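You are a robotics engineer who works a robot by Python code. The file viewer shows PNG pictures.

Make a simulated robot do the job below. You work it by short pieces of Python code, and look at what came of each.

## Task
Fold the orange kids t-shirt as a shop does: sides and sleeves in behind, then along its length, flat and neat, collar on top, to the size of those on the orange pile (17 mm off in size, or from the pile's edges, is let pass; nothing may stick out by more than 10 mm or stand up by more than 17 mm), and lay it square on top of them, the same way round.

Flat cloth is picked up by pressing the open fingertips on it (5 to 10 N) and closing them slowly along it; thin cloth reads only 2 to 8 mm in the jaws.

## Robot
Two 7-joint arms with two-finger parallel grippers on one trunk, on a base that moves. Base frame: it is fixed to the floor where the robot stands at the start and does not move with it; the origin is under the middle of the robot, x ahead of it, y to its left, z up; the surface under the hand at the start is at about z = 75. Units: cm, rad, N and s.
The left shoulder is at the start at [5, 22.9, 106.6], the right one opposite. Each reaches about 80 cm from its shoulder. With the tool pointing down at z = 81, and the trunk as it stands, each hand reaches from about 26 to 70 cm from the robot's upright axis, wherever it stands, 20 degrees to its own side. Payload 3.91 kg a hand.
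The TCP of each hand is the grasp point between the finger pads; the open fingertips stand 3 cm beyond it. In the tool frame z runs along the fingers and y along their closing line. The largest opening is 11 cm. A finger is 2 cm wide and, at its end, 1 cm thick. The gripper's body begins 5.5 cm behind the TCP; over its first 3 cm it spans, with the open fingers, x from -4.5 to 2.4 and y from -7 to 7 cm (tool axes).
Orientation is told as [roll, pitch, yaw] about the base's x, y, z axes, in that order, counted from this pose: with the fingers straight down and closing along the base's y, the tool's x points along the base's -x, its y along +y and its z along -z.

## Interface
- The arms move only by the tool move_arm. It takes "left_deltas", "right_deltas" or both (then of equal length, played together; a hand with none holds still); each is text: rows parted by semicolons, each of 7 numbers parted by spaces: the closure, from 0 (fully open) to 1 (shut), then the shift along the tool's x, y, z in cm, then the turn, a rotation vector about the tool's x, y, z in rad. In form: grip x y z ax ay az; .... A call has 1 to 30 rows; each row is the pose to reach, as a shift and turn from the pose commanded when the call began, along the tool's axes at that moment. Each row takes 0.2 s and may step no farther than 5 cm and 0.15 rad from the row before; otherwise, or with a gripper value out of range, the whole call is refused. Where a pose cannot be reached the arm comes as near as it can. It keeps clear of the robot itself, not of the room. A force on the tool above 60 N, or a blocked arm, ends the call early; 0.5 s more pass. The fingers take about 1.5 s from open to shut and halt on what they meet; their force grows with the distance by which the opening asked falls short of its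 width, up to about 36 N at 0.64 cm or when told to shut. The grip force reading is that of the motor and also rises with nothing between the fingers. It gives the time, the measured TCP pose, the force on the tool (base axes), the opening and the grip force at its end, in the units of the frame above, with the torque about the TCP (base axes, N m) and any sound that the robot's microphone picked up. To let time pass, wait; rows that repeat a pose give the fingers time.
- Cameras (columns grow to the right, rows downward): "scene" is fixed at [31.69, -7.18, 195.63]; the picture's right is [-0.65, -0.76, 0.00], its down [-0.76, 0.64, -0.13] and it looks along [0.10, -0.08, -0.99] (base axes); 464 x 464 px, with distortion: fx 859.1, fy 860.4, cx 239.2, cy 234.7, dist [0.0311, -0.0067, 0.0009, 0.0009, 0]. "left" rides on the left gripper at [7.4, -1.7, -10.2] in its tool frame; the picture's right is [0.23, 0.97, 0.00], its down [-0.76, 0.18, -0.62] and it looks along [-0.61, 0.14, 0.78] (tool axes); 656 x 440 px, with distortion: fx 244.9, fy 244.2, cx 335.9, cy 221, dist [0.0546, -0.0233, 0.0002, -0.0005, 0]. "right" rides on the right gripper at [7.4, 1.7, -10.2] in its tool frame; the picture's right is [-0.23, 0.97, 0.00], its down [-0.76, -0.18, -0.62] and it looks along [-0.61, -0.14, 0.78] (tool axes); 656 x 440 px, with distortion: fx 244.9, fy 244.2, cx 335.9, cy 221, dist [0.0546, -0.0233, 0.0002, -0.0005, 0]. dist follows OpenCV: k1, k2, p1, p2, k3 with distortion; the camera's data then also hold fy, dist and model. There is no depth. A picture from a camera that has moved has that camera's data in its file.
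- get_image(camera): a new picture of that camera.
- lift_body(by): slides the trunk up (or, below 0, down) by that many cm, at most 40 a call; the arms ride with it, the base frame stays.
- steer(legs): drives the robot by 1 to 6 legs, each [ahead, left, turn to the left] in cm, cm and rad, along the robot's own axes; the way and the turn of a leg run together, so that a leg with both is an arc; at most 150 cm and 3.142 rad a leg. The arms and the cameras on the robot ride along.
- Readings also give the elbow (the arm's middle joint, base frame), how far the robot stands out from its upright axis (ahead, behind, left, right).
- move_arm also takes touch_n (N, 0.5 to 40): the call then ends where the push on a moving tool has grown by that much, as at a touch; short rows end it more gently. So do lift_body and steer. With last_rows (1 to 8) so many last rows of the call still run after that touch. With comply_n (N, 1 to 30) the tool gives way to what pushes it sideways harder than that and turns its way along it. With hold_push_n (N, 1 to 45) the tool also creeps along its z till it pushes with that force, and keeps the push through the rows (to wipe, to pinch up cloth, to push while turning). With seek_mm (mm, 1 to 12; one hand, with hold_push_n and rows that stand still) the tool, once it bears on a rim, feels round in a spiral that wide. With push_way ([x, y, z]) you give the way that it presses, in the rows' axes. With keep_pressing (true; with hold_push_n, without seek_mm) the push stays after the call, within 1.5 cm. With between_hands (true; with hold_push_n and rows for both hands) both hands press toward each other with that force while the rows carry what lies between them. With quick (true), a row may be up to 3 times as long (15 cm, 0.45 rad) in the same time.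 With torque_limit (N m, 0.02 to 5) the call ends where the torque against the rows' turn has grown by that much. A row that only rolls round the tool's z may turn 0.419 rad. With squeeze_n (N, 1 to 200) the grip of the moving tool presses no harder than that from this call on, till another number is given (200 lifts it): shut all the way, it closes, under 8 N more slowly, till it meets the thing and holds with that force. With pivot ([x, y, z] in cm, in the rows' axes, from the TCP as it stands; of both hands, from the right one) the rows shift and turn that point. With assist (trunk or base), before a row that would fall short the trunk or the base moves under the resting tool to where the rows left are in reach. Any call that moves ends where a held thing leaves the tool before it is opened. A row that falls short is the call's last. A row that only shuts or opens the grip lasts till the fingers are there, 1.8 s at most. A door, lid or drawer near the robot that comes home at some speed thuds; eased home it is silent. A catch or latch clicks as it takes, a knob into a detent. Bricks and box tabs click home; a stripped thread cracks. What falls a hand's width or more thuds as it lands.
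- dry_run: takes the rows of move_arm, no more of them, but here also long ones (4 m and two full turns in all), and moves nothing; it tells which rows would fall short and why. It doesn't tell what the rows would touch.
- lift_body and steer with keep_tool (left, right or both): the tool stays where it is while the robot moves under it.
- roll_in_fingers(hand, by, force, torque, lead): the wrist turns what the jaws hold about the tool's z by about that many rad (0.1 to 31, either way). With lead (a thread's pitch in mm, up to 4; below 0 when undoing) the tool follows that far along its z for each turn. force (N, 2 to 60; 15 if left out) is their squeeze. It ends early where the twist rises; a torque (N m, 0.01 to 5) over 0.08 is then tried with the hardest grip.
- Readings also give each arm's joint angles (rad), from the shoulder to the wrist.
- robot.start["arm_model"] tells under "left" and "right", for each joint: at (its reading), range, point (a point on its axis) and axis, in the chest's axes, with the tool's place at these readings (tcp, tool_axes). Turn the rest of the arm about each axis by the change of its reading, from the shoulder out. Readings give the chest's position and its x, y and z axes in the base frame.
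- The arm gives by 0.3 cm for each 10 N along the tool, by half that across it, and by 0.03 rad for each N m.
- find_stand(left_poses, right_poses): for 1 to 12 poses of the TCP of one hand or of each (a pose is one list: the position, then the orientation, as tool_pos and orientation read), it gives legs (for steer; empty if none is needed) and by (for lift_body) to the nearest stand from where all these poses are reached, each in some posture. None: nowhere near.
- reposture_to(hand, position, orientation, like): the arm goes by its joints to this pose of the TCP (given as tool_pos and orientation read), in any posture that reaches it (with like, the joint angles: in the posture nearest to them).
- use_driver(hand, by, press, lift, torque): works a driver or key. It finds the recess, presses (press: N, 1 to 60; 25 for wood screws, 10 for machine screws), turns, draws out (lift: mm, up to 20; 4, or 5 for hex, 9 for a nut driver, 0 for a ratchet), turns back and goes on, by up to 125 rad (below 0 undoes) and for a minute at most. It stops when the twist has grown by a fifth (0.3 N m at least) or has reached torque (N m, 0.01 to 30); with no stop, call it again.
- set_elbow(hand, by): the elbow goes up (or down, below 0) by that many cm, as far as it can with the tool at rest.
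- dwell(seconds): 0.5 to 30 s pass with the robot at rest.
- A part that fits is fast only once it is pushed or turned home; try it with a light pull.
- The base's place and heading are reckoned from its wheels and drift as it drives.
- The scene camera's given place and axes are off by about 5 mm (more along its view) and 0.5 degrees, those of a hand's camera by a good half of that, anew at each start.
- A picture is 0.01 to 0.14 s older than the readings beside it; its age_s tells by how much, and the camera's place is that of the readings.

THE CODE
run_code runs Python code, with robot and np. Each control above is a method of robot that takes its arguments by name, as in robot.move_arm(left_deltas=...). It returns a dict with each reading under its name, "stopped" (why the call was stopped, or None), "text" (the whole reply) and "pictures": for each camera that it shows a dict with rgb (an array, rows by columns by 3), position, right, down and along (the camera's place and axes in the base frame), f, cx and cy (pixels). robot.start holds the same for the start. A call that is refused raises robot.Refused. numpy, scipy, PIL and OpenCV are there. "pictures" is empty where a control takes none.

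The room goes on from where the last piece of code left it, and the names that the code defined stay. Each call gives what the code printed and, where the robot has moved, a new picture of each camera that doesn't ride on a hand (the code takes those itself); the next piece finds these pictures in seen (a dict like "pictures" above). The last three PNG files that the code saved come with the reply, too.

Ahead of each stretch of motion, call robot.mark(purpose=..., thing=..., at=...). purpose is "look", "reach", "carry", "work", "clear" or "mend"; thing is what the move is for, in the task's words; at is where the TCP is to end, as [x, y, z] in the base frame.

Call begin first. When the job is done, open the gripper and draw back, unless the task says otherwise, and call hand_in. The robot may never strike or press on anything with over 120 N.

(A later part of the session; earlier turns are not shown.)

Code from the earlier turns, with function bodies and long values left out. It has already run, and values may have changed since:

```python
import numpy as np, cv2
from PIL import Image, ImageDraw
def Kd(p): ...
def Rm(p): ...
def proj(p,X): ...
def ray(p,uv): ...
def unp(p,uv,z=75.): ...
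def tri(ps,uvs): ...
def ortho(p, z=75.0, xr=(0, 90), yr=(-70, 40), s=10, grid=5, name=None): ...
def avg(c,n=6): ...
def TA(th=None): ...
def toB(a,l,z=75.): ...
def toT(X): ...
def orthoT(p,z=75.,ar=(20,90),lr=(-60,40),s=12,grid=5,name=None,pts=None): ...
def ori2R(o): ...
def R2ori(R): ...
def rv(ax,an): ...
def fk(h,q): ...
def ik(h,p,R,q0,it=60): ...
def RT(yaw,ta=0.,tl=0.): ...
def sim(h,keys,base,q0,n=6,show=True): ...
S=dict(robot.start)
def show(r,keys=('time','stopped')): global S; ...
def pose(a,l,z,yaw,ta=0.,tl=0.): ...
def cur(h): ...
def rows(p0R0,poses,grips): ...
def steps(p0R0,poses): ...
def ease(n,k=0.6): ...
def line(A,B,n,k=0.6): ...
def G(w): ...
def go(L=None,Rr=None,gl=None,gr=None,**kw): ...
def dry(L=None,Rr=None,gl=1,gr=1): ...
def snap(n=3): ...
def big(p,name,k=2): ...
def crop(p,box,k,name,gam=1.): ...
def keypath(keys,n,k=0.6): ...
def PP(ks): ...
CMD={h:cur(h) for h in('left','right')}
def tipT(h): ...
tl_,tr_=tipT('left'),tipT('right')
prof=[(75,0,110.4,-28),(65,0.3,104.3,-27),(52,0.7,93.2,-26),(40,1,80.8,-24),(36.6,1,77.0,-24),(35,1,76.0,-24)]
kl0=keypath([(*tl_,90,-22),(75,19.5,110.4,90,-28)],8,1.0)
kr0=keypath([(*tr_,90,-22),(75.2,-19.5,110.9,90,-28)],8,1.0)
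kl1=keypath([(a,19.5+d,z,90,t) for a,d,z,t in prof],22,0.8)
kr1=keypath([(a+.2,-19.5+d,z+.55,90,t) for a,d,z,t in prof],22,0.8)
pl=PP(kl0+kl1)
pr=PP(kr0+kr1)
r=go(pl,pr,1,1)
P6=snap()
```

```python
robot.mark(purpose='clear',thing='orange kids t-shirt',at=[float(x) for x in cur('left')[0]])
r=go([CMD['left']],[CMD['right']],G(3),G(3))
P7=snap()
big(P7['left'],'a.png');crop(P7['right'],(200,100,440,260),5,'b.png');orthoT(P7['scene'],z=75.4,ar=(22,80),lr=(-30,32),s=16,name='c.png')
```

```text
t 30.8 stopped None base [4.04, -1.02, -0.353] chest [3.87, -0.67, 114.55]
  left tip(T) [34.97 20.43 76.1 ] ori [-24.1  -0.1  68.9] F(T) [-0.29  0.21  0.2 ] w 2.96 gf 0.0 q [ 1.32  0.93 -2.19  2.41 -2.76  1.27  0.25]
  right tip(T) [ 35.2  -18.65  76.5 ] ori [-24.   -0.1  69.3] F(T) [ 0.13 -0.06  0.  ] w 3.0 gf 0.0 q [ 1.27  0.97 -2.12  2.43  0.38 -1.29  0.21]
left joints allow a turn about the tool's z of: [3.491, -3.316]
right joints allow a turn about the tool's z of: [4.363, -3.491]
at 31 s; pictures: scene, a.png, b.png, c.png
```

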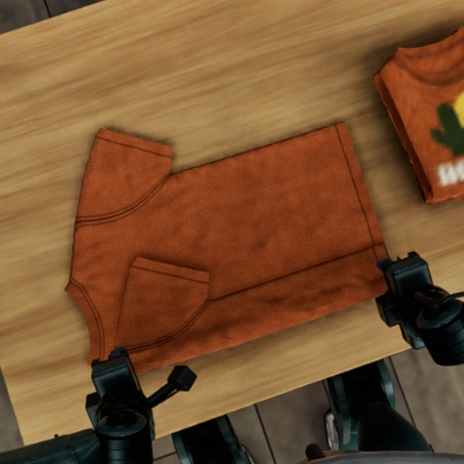

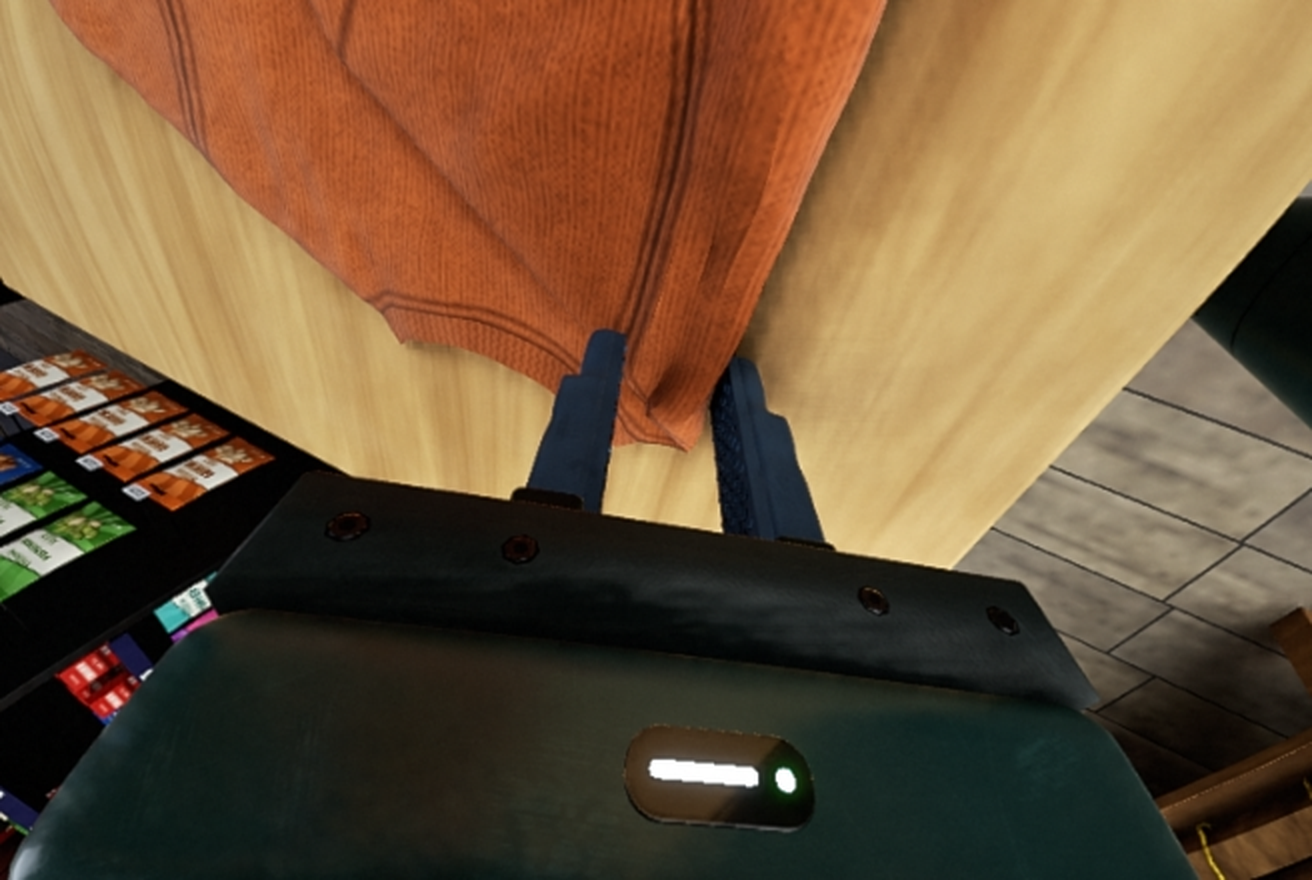

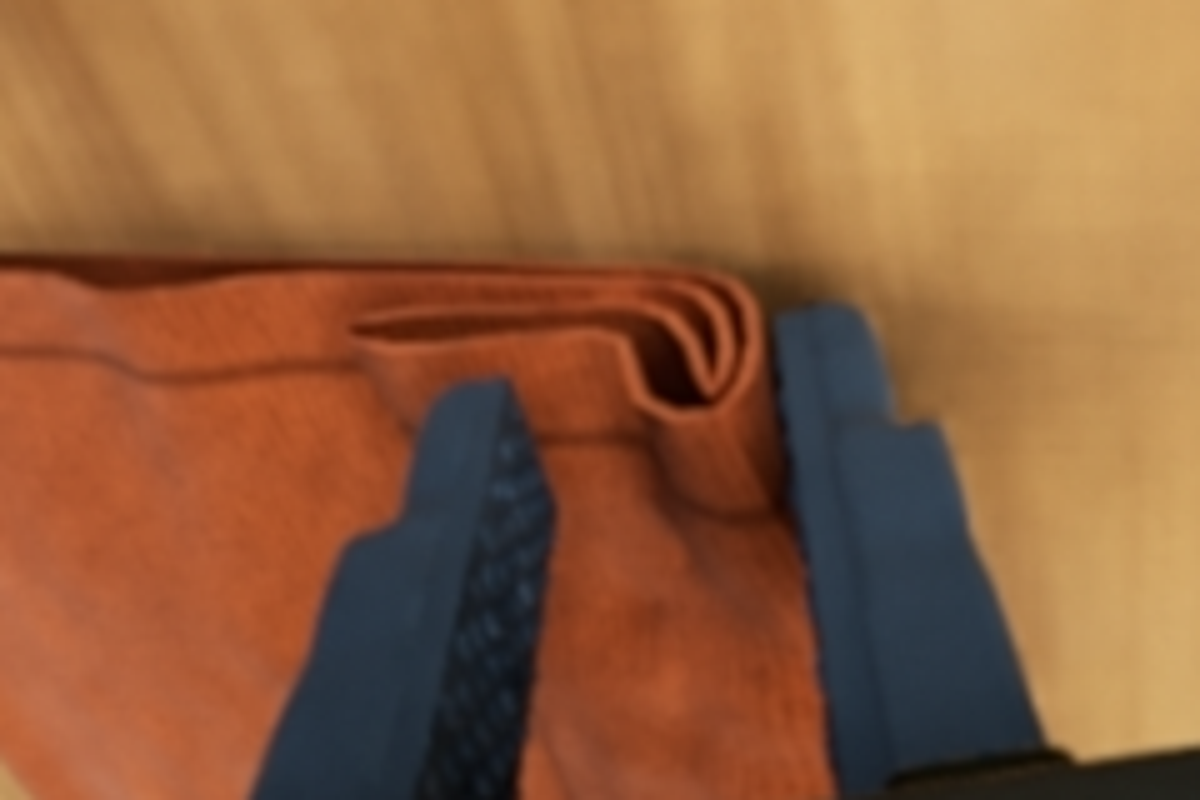

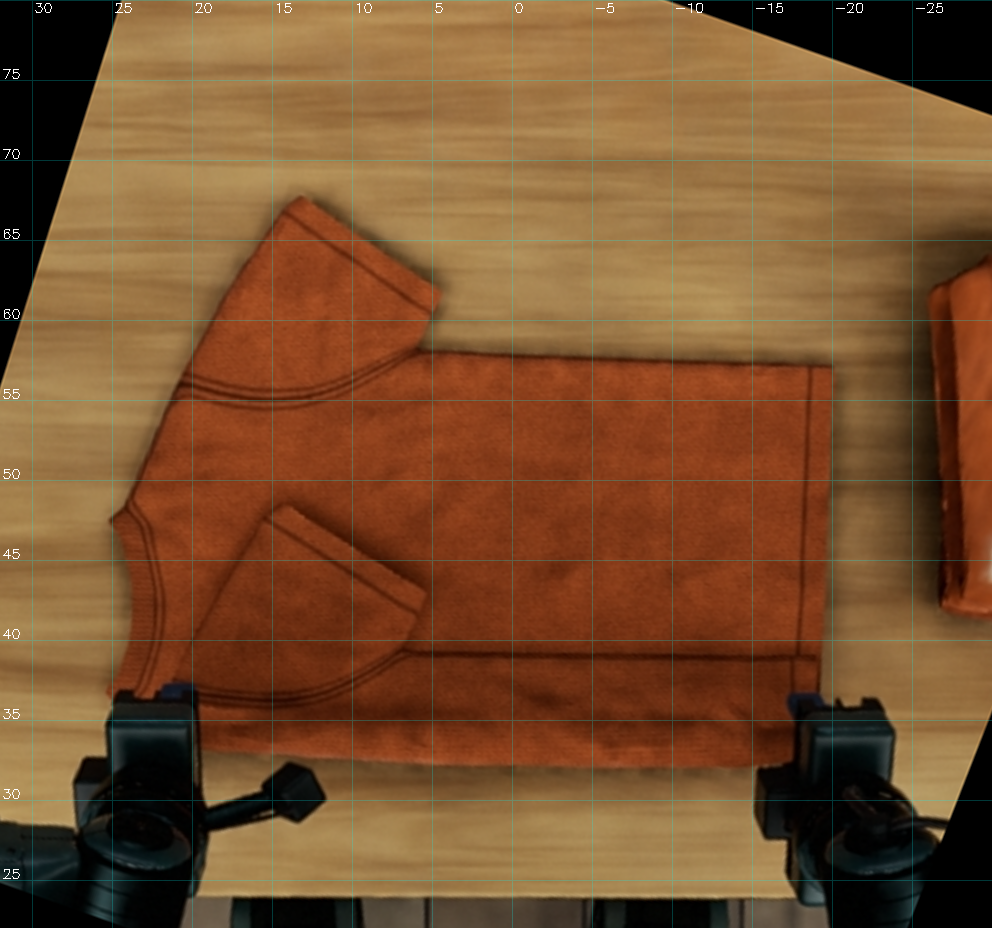

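```python
tl_,tr_=tipT('left'),tipT('right')
robot.mark(purpose='clear',thing='orange kids t-shirt',at=[float(x) for x in pose(33,20.4,76,90,-16)[0]])
pl=line(CMD['left'],pose(33.0,tl_[1],75.9,90,-16),3);pr=line(CMD['right'],pose(33.2,tr_[1],76.35,90,-16),3)
dry(pl,pr,G(3),G(3))
r=go(pl,pr,G(3),G(3))
P8=snap()
crop(P8['left'],(200,60,440,260),5,'a.png');crop(P8['right'],(180,100,420,260),5,'b.png')
```

```text
L steps [0.7  0.06]
R steps [0.7  0.06]
every row is in reach
t 31.8 stopped None base [4.05, -1.02, -0.353] chest [3.88, -0.67, 114.55]
  left tip(T) [32.96 20.42 76.  ] ori [-16.3   0.1  69. ] F(T) [-0.2   0.24  0.2 ] w 2.96 gf 0.0 q [ 1.36  0.94 -2.17  2.42 -2.57  1.23  0.18]
  right tip(T) [ 33.24 -18.61  76.33] ori [-16.2   0.   69.2] F(T) [-0.06 -0.13  0.  ] w 3.0 gf 0.0 q [ 1.3   0.98 -2.1   2.43  0.57 -1.26  0.15]
left joints allow a turn about the tool's z of: [3.491, -3.665]
right joints allow a turn about the tool's z of: [4.363, -3.491]
at 32 s; pictures: scene, a.png, b.png
```

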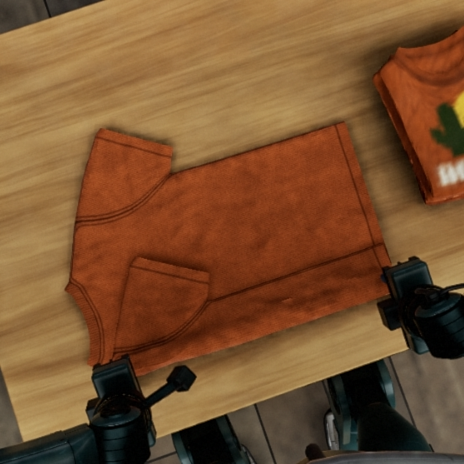

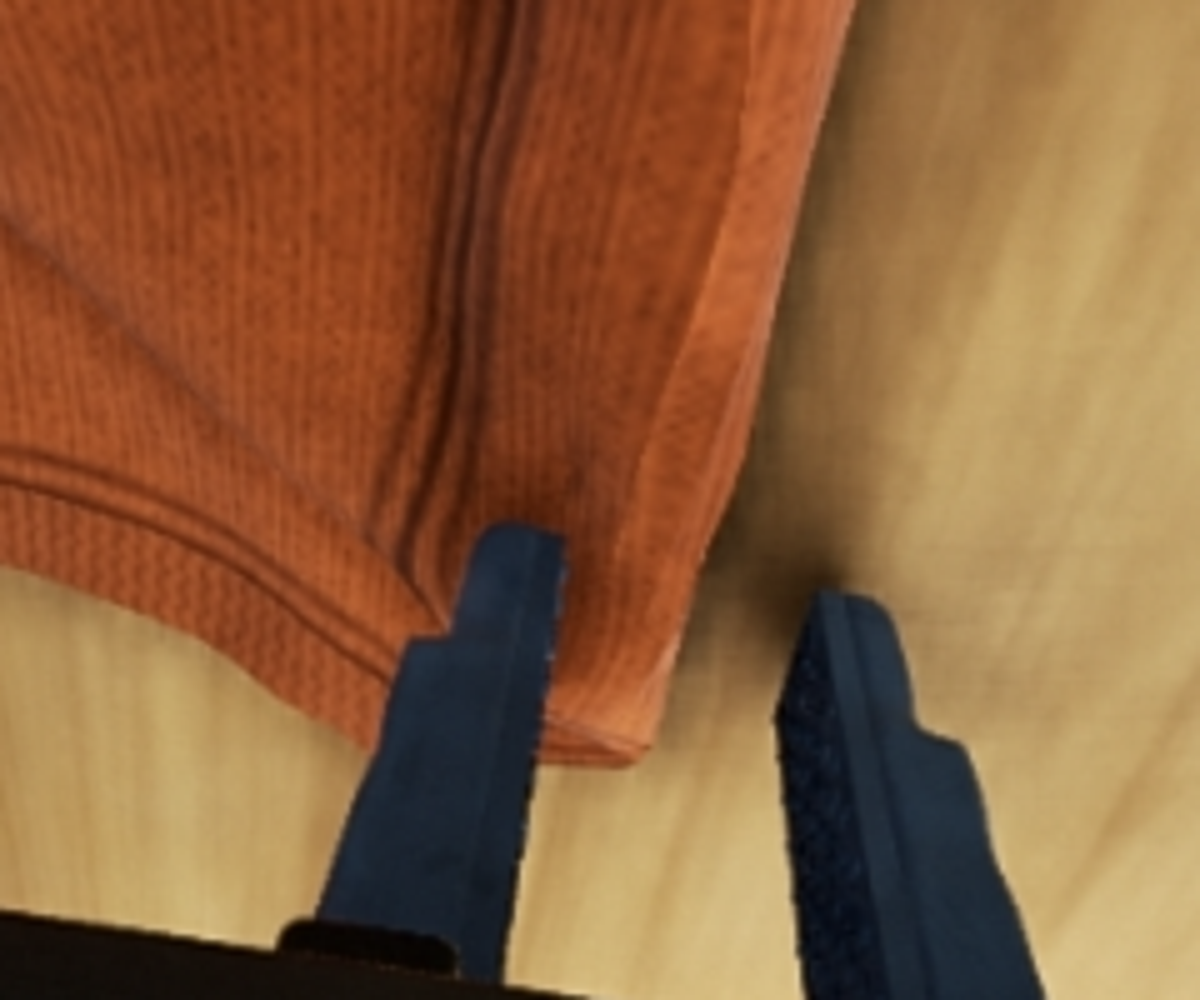

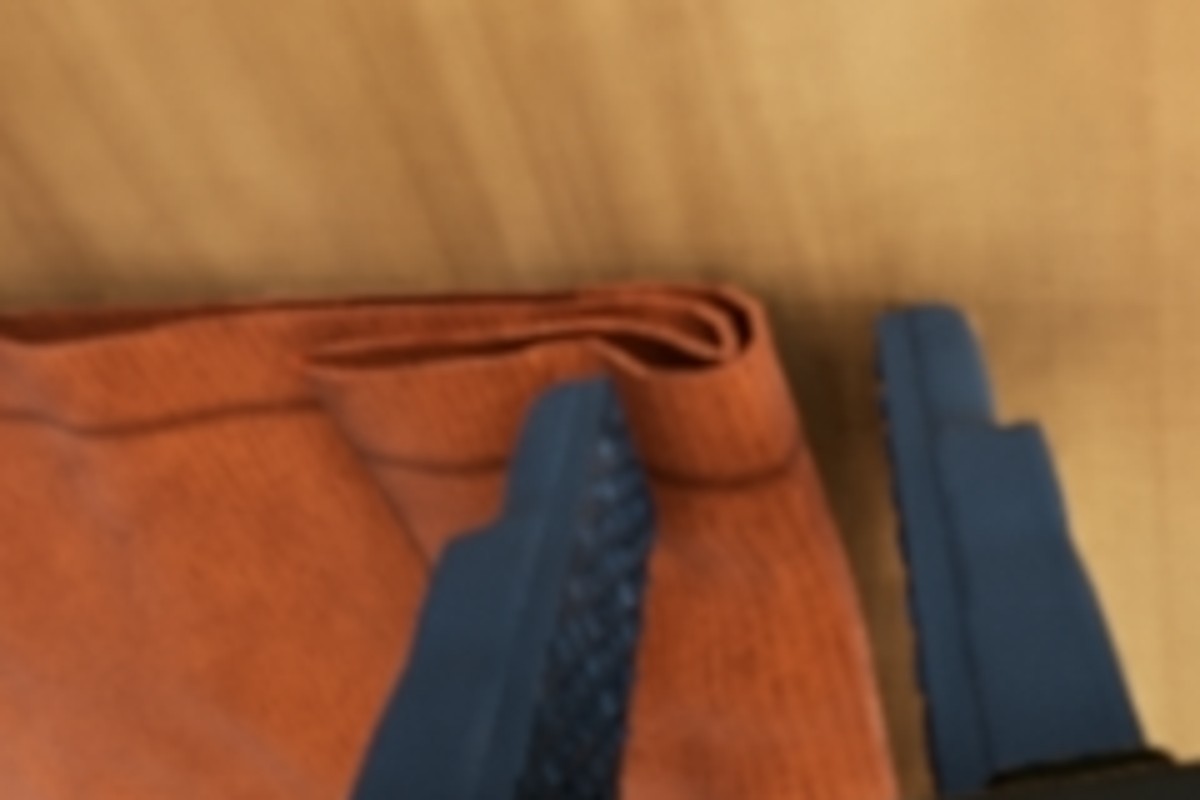

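```python
tl_,tr_=tipT('left'),tipT('right')
kl=keypath([(*tl_,90,-16),(33.3,20.2,78.5,90,-14),(38,19,82,90,-10),(54,15,82.5,89,-3),(64.6,12.6,77.3,88,0)],16,0.8)
kr=keypath([(*tr_,90,-16),(33.5,-18.6,78.8,90,-14),(37,-18.7,81.5,90,-10),(48,-18.8,82,89,-3),(55.0,-18.8,77.8,88,0)],16,0.8)
dry(PP(kl),PP(kr),G(3),G(3))
robot.mark(purpose='reach',thing='orange kids t-shirt',at=[float(x) for x in pose(64.6,12.6,75,88)[0]])
r=go(PP(kl),PP(kr),G(3.0),G(3.0))
P9=snap()
def tips_overlay(h,p,z,ar,lr,s=30,zt=None):
    im=orthoT(p,z=z,ar=ar,lr=lr,s=s,grid=1)
    pp,R=cur(h); w=S[h+'_gripper_width']
    for sg in(-1,1):
        c=[toT(pp+R@np.array([x,sg*y,3.])) for x,y in((-1,w/2),(1,w/2),(1,w/2+1),(-1,w/2+1))]
        cv2.polylines(im,[np.array([[(lr[1]-q[1])*s,(ar[1]-q[0])*s] for q in c]).round().astype(np.int32)],True,(0,255,0),1)
    return im
Image.fromarray(np.hstack([tips_overlay('left',P9['left'],75.1,(52,72),(3,23)),tips_overlay('right',P9['right'],75.7,(44,64),(-27,-7))])).save('a.png')
orthoT(P9['scene'],z=75.4,ar=(22,80),lr=(-30,32),s=16,name='c.png')
big(P9['right'],'b.png')
```

```text
L steps [3.58 0.03]
R steps [2.55 0.03]
every row is in reach
t 35.5 stopped None base [4.04, -1.02, -0.353] chest [3.88, -0.67, 114.64]
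  left tip(T) [64.53 12.63 77.32] ori [-0.1  0.2 67.2] F(T) [0.09 0.04 0.1 ] w 2.96 gf 0.1 q [ 1.38  0.12 -1.81  0.66 -1.48  1.26 -1.06]
  right tip(T) [ 55.03 -18.9   77.78] ori [-0.2 -0.1 67.4] F(T) [-0.19 -0.07 -0.1 ] w 3.0 gf 0.1 q [ 1.45  0.63 -1.87  1.45  1.51 -1.19 -0.69]
left joints allow a turn about the tool's z of: [1.92, -4.014]
right joints allow a turn about the tool's z of: [3.665, -2.269]
at 35 s; pictures: scene, a.png, c.png, b.png
```

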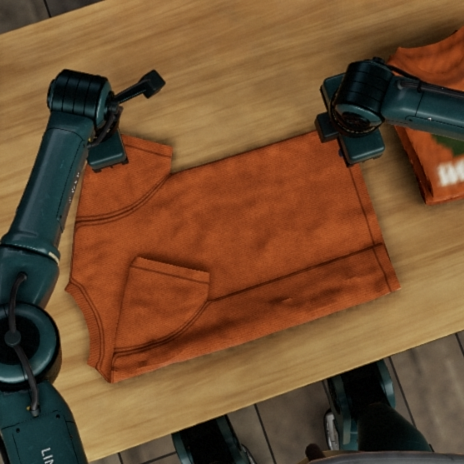

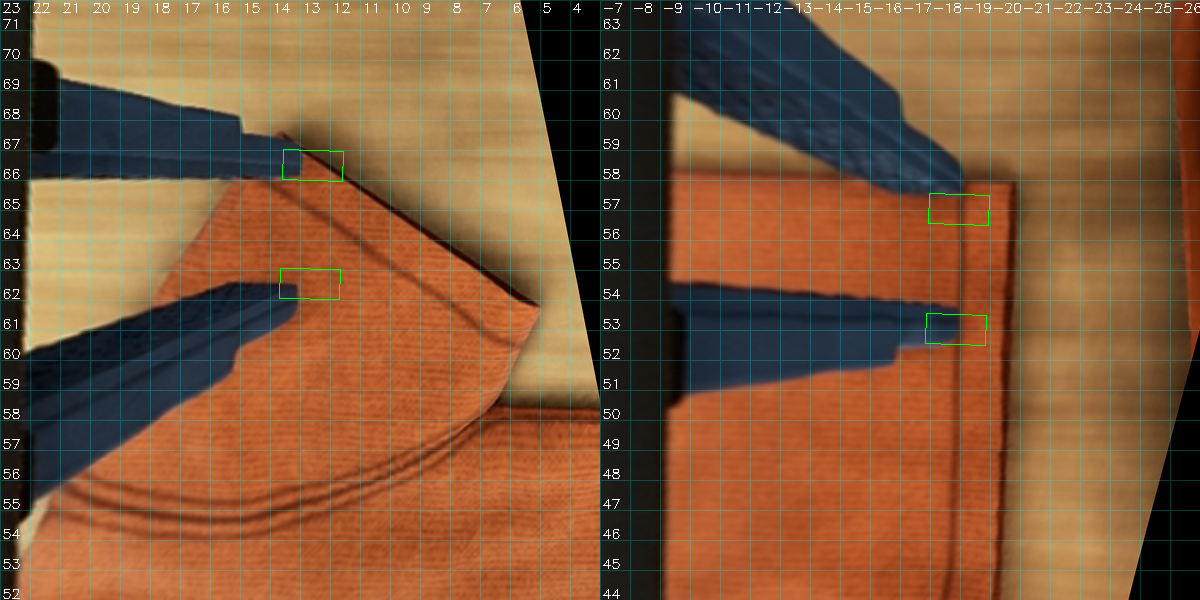

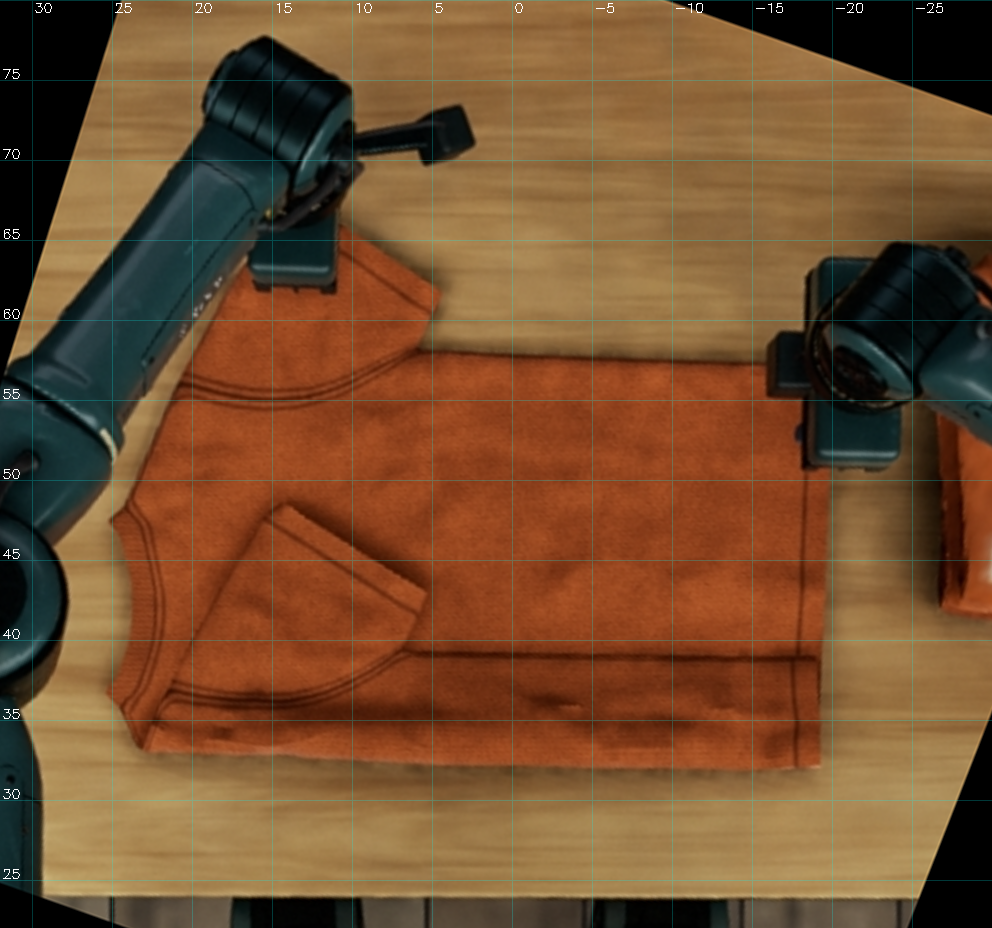

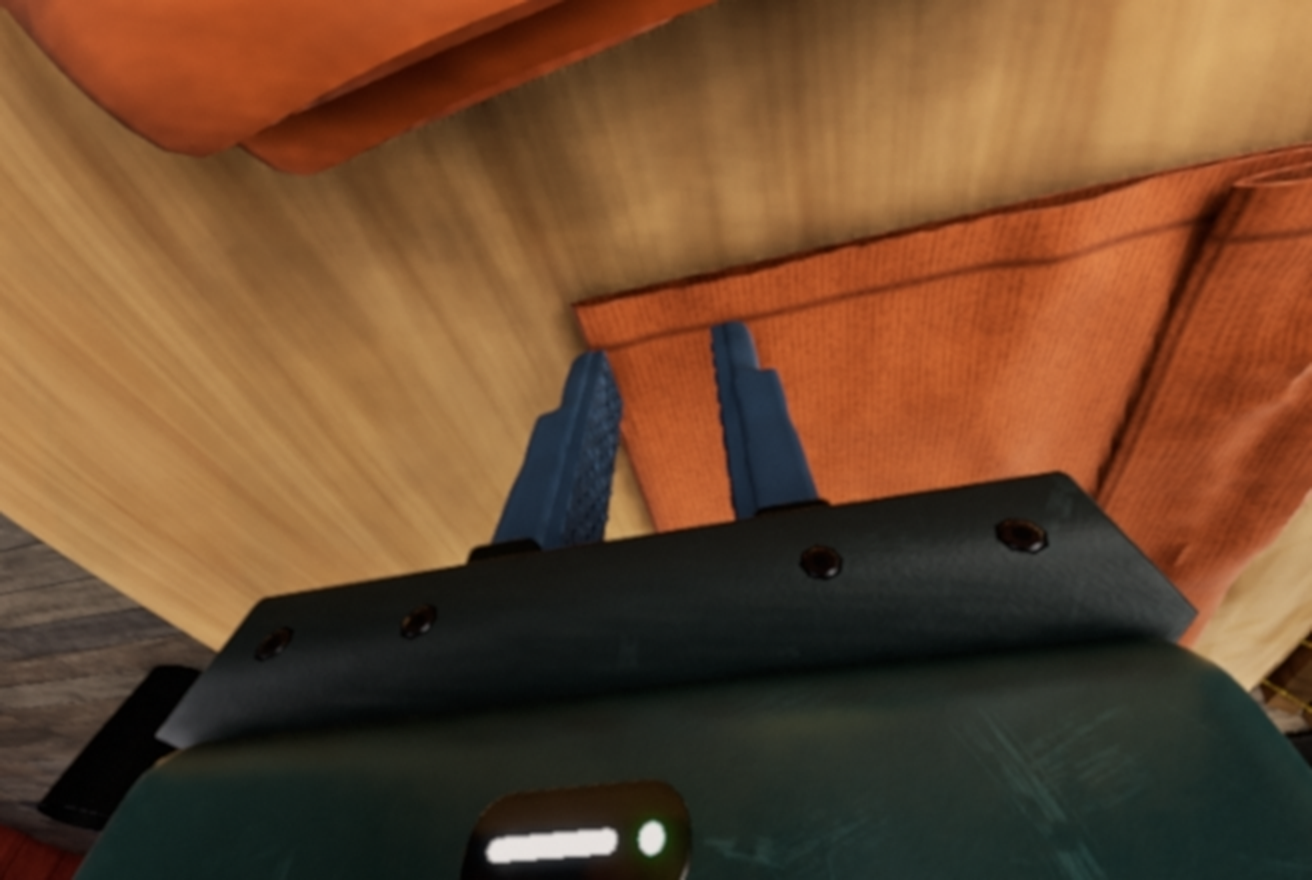

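```python
robot.mark(purpose='reach',thing='orange kids t-shirt',at=[float(x) for x in pose(64.6,12.7,75,88)[0]])
pl=line(CMD['left'],pose(64.6,12.7,75.7,88),3); pr=line(CMD['right'],pose(55.3,-19.2,76.3,88),3)
r=go(pl,pr,G(3),G(3))
r=go([CMD['left']]*5,[CMD['right']]*5,G(3),G(3),hold_push_n=7)
P10=snap(2)
crop(P10['left'],(220,100,440,260),3,'a1.png');crop(P10['right'],(220,100,440,260),3,'a2.png')
Image.fromarray(np.hstack([np.array(Image.open(f)) for f in('a1.png','a2.png')])).save('a.png')
```

```text
t 36.5 stopped None base [4.05, -1.02, -0.353] chest [3.89, -0.68, 114.64]
  left tip(T) [64.55 12.71 75.7 ] ori [-0.1  0.1 67.2] F(T) [-0.13  0.06  0.  ] w 2.96 gf 0.1 q [ 1.35  0.1  -1.81  0.61 -1.48  1.24 -1.09]
  right tip(T) [ 55.29 -19.29  76.26] ori [-0.3 -0.1 67.4] F(T) [-0.09 -0.04 -0.1 ] w 3.0 gf 0.0 q [ 1.42  0.62 -1.87  1.41  1.5  -1.16 -0.71]
left joints allow a turn about the tool's z of: [1.92, -4.014]
right joints allow a turn about the tool's z of: [3.665, -2.269]
t 37.7 stopped None base [4.04, -1.02, -0.353] chest [3.78, -0.62, 114.68]
  left tip(T) [64.59 12.73 74.91] ori [-0.2  0.2 67.2] F(T) [-1.89  0.45  6.5 ] w 2.96 gf 0.3 q [ 1.33  0.07 -1.81  0.56 -1.48  1.23 -1.11]
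  right tip(T) [ 55.31 -19.26  75.57] ori [-0.3  0.  67.4] F(T) [ 0.15 -1.23  7.3 ] w 2.96 gf 0.1 q [ 1.41  0.61 -1.87  1.4   1.5  -1.15 -0.71]
left joints allow a turn about the tool's z of: [1.745, -4.014]
right joints allow a turn about the tool's z of: [3.665, -2.269]
at 38 s; pictures: scene, a1.png, a2.png, a.png
```

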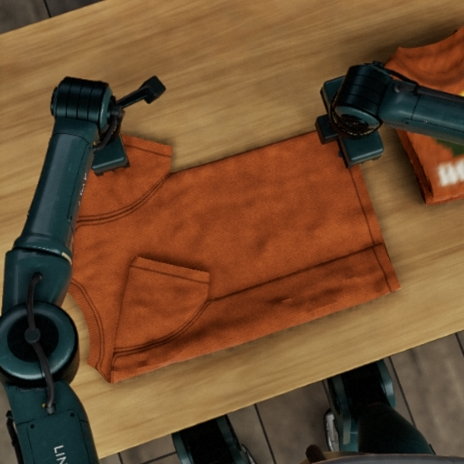

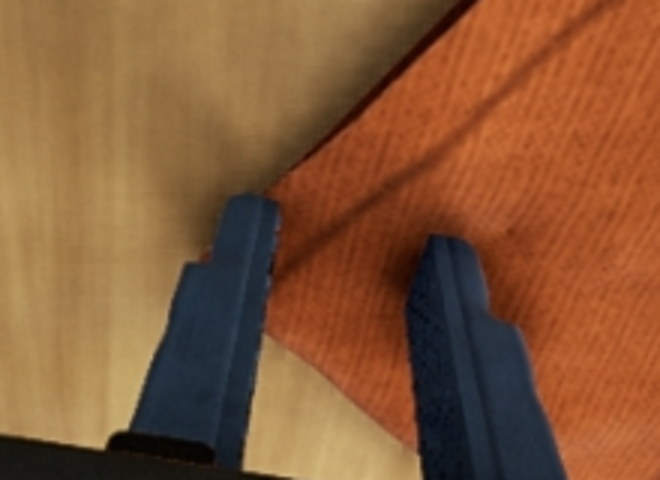

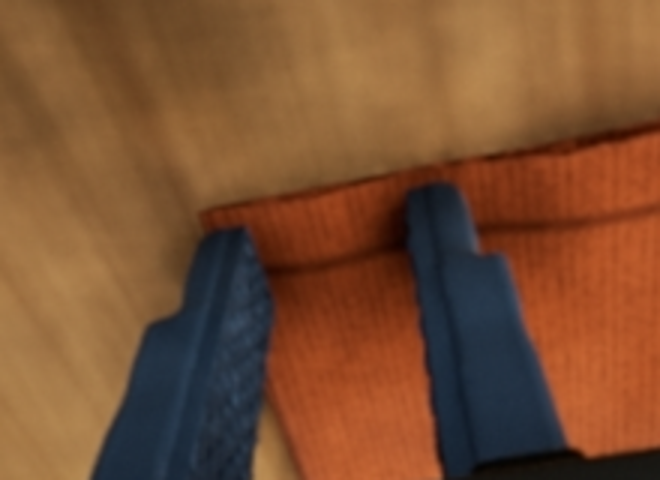

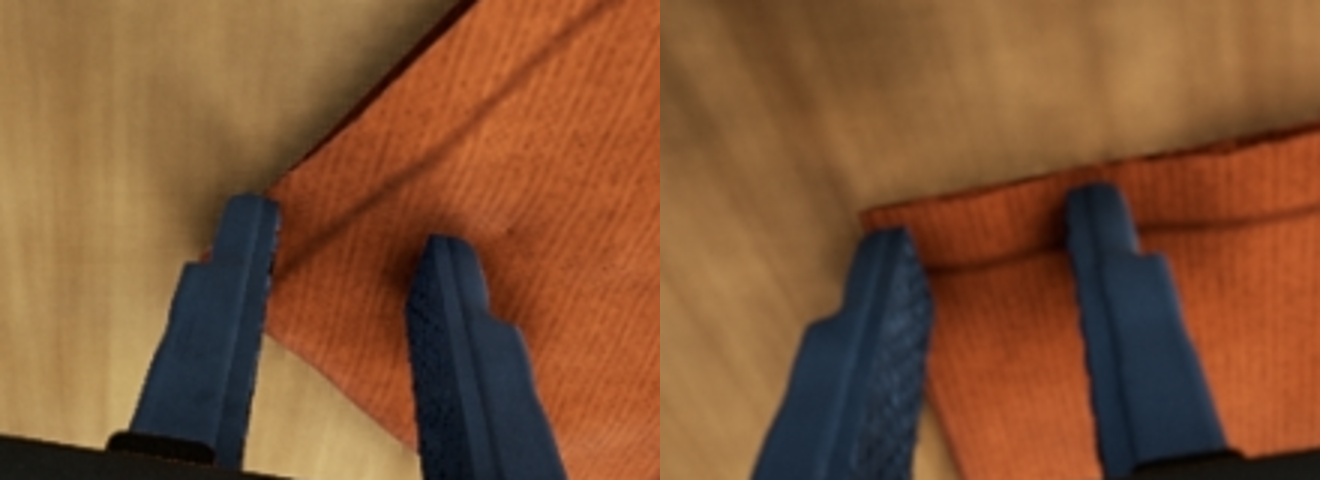

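```python
def shifted(h,da,dl,dz=0.):
    p,R=CMD[h]; return (p+toB(da,dl,dz),R)
robot.mark(purpose='work',thing='orange kids t-shirt',at=[float(x) for x in shifted('left',-1.3,0)[0]])
ws=[2.6,2.2,1.8,1.4,0]
sh=[0.2,0.4,0.6,0.8,1.25]
g=[G(w) for w in ws]
r=go([shifted('left',-s,0.035*s) for s in sh],[shifted('right',-s,0.035*s) for s in sh],g,g,hold_push_n=7)
P11=snap(3)
def two(P,name,box=(220,100,440,260),k=3,gam=0.9):
    ims=[]
    for c in('left','right'):
        a=(255*(P[c]['rgb']/255.)**gam).astype(np.uint8); im=Image.fromarray(a).crop(box); ims.append(np.array(im.resize((int(im.width*k),int(im.height*k)),Image.BICUBIC)))
    Image.fromarray(np.hstack(ims)).save(name)
two(P11,'a.png',(255,110,395,240),5)
orthoT(P11['scene'],z=75.4,ar=(22,80),lr=(-30,32),s=16,name='c.png')
```

```text
t 39.4 stopped None base [4.04, -1.02, -0.353] chest [3.81, -0.63, 114.65]
  left tip(T) [63.47 12.73 74.94] ori [-0.1  0.1 67.4] F(T) [ 1.11 -0.65  6.4 ] w 0.0 gf 28.0 q [ 1.34  0.13 -1.83  0.7  -1.5   1.21 -1.03]
  right tip(T) [ 54.11 -19.18  75.59] ori [-0.2  0.  67.2] F(T) [1.04 0.08 6.6 ] w 0.23 gf 35.7 q [ 1.41  0.64 -1.88  1.46  1.48 -1.15 -0.67]
left joints allow a turn about the tool's z of: [1.92, -4.014]
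right joints allow a turn about the tool's z of: [3.665, -2.269]
at 39 s; pictures: scene, a.png, c.png
```

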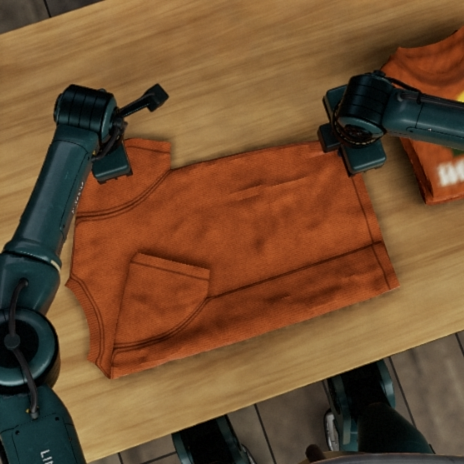

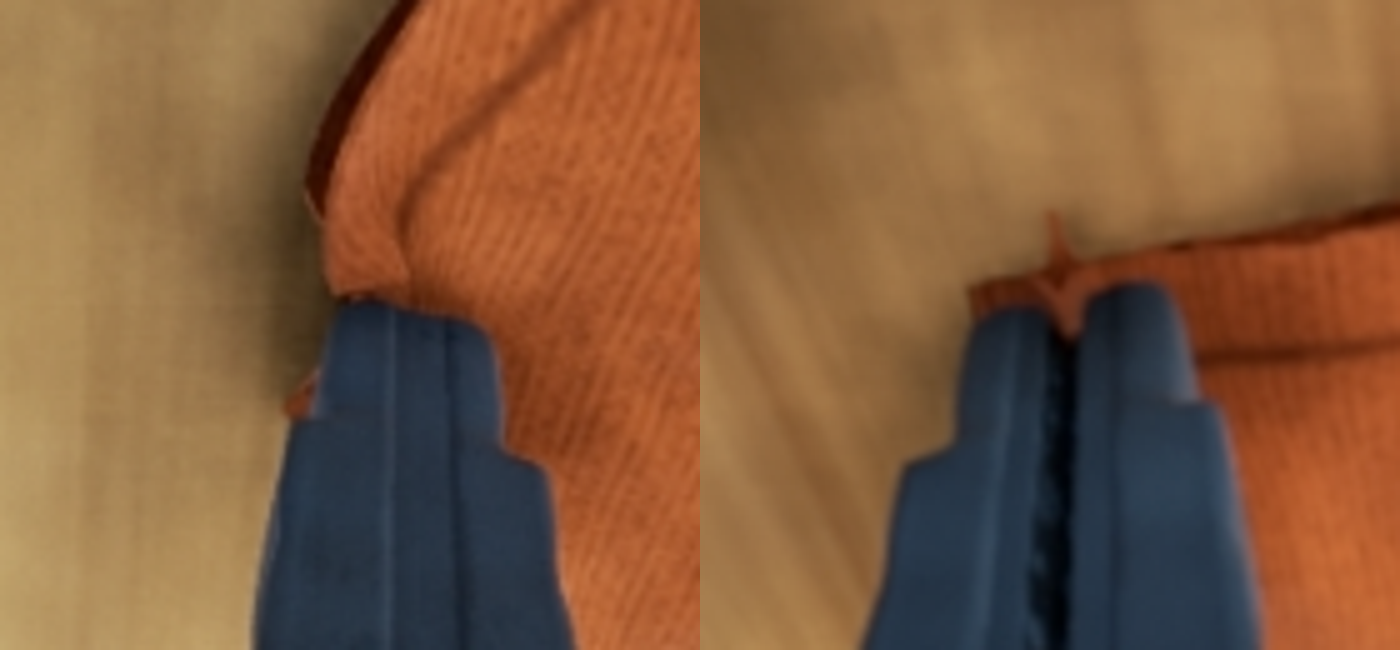

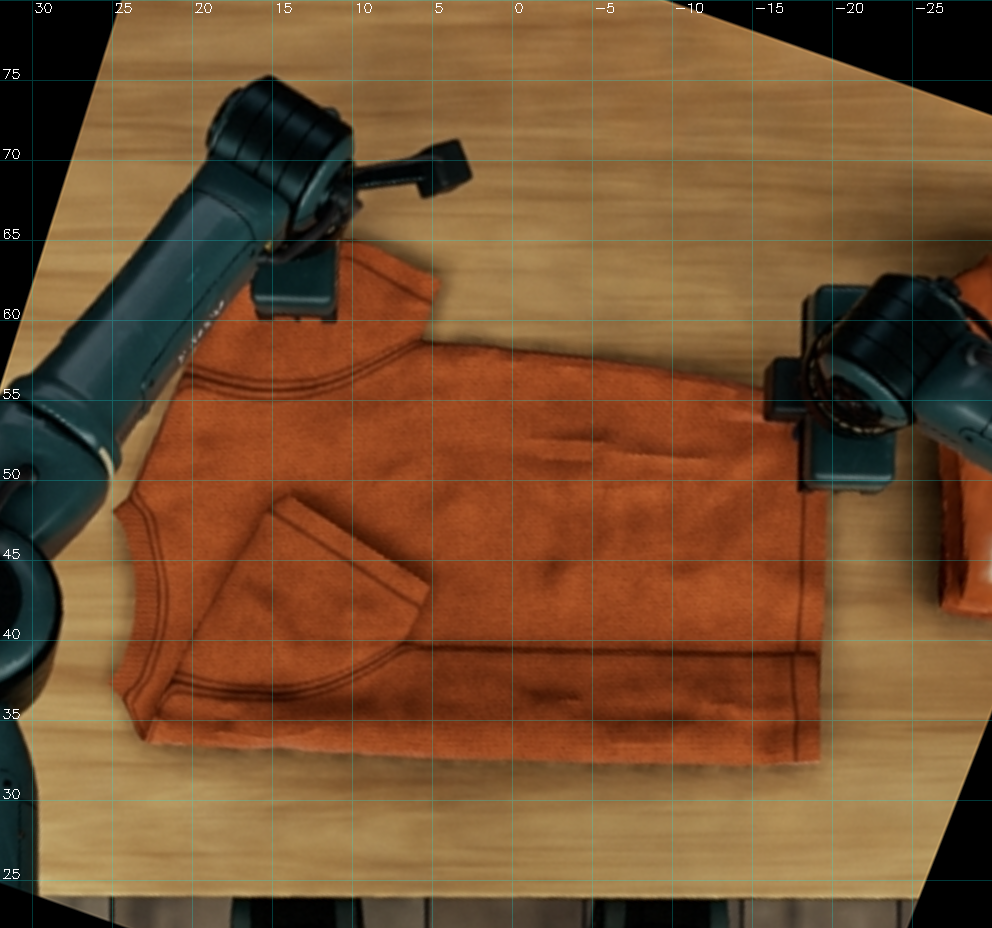

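```python
robot.mark(purpose='mend',thing='orange kids t-shirt',at=[float(x) for x in pose(63.4,12.9,76.6,88)[0]])
pl=[shifted('left',0,0,0.5),shifted('left',0,0,1.2),shifted('left',0,0.1,1.9),shifted('left',0,0.2,2.2)]
pr=[shifted('right',0,0,0.5),shifted('right',-0.1,0,1.2),shifted('right',-0.3,0,1.8),shifted('right',-0.5,0,2.2)]
r=go(pl,pr,[G(1.5),G(3),G(4.2),G(5)],1)
P12=snap(4)
two(P12,'a.png',(235,90,415,250),4)
orthoT(P12['scene'],z=75.4,ar=(22,80),lr=(-30,32),s=16,name='c.png')
Image.fromarray(tips_overlay('left',P12['left'],75.1,(52,72),(3,23))).save('b.png')
```

```text
t 40.5 stopped None base [4.04, -1.02, -0.353] chest [3.89, -0.67, 114.65]
  left tip(T) [63.37 12.99 76.77] ori [ 0.1  0.1 66.9] F(T) [-0.09 -0.04 -0.3 ] w 5.03 gf 0.1 q [ 1.38  0.17 -1.82  0.77 -1.5   1.24 -1.01]
  right tip(T) [ 53.53 -19.19  77.45] ori [ 0.  -0.1 67.1] F(T) [ 0.04 -0.09 -0.2 ] w 0.2 gf 35.6 q [ 1.44  0.67 -1.86  1.51  1.48 -1.19 -0.65]
left joints allow a turn about the tool's z of: [1.92, -4.014]
right joints allow a turn about the tool's z of: [3.665, -2.269]
at 41 s; pictures: scene, a.png, c.png, b.png
```

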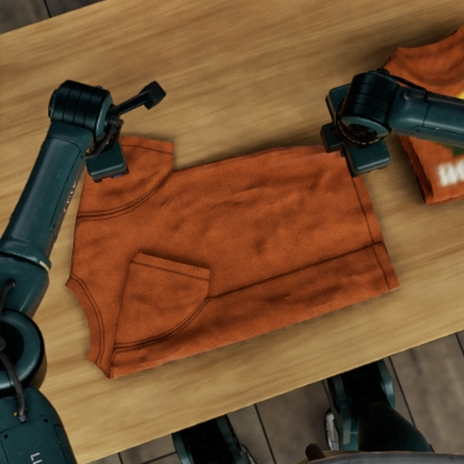

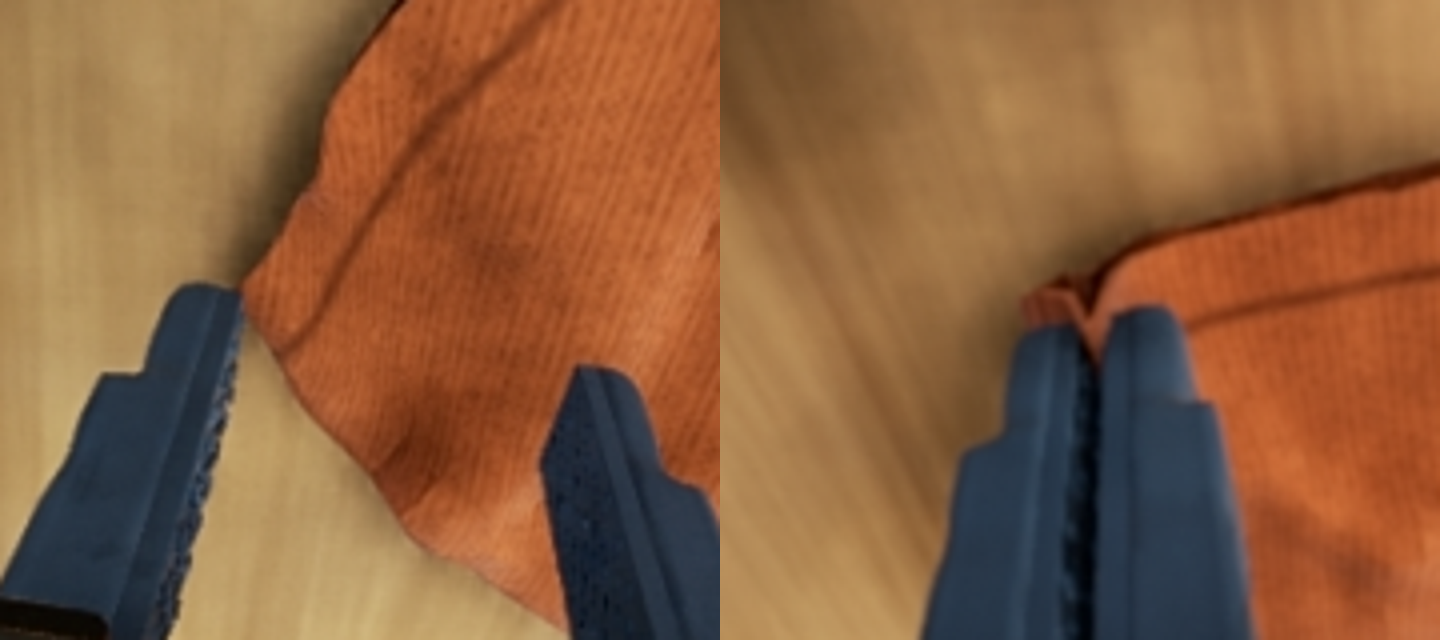

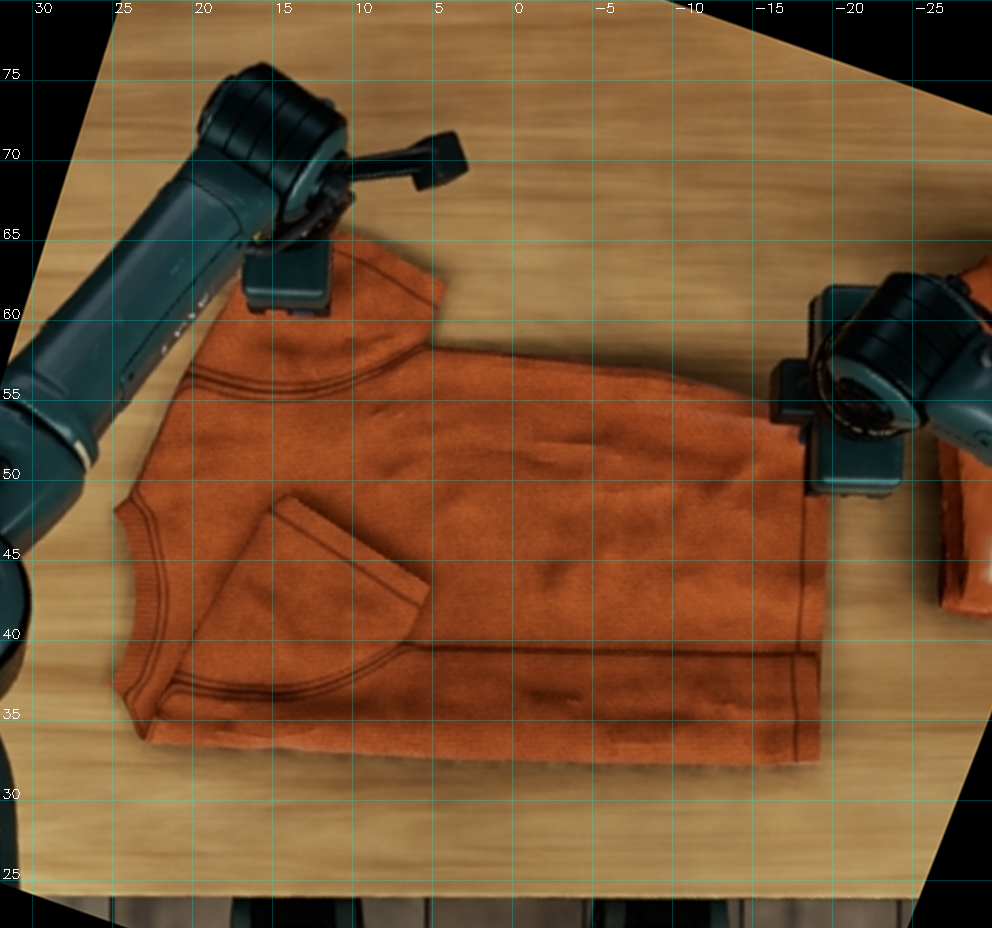

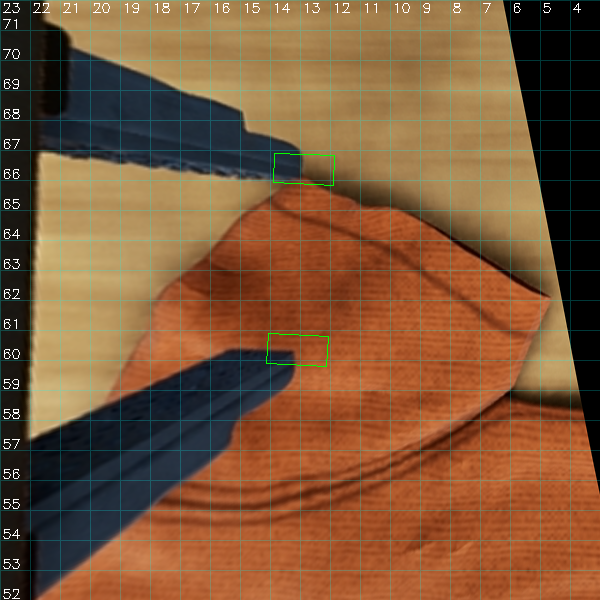

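```python
robot.mark(purpose='mend',thing='orange kids t-shirt',at=[float(x) for x in pose(62.2,12.3,75,88)[0]])
pl=line(CMD['left'],pose(62.2,12.3,75.9,88),3)
r=go(pl,None,G(5),None)
r=go([CMD['left']]*5,None,G(5),None,hold_push_n=8)
p=avg('left',2); crop(p,(220,90,440,260),4,'a.png')
ws=[4.5,4.0,3.5,3.0,2.5,2.0,1.4,0]
sh=[0.2,0.4,0.6,0.8,1.0,1.2,1.5,1.9]
r=go([shifted('left',-s,0.035*s) for s in sh],None,[G(w) for w in ws],None,hold_push_n=8)
P13=snap(4)
two(P13,'b.png',(235,90,415,250),4)
orthoT(P13['scene'],z=75.4,ar=(22,80),lr=(-30,32),s=16,name='c.png')
```

```text
t 41.6 stopped None base [4.05, -1.02, -0.353] chest [3.9, -0.67, 114.65]
  left tip(T) [62.07 12.35 75.5 ] ori [ 0.2  0.1 66.9] F(T) [-0.22  0.02  0.  ] w 5.03 gf 0.0 q [ 1.37  0.19 -1.84  0.84 -1.52  1.21 -0.95]
  right tip(T) [ 53.56 -19.2   77.42] ori [ 0.1  0.  67.1] F(T) [-0.22  0.02 -0.2 ] w 0.2 gf 36.2 q [ 1.44  0.67 -1.86  1.51  1.48 -1.19 -0.65]
left joints allow a turn about the tool's z of: [1.92, -4.014]
t 43.3 stopped None base [4.05, -1.02, -0.353] chest [3.84, -0.66, 114.65]
  left tip(T) [62.18 12.24 74.93] ori [ 0.1  0.1 67. ] F(T) [0.75 0.29 7.  ] w 4.99 gf 0.1 q [ 1.35  0.17 -1.84  0.81 -1.52  1.21 -0.96]
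  right tip(T) [ 53.52 -19.2   77.43] ori [ 0.  -0.1 67.1] F(T) [-0.13  0.06 -0.2 ] w 0.2 gf 36.3 q [ 1.44  0.67 -1.86  1.51  1.48 -1.19 -0.65]
left joints allow a turn about the tool's z of: [1.92, -4.014]
t 45.4 stopped None base [4.05, -1.02, -0.353] chest [3.84, -0.67, 114.65]
  left tip(T) [60.38 12.27 74.93] ori [-0.2 -0.1 66.8] F(T) [ 1.59 -0.25  9.4 ] w 0.43 gf 35.1 q [ 1.37  0.24 -1.85  0.97 -1.55  1.19 -0.87]
  right tip(T) [ 53.53 -19.21  77.44] ori [ 0.  -0.1 67.1] F(T) [-0.15 -0.17 -0.1 ] w 0.2 gf 35.7 q [ 1.44  0.67 -1.86  1.51  1.48 -1.19 -0.65]
left joints allow a turn about the tool's z of: [2.094, -3.84]
at 45 s; pictures: scene, a.png, b.png, c.png
```

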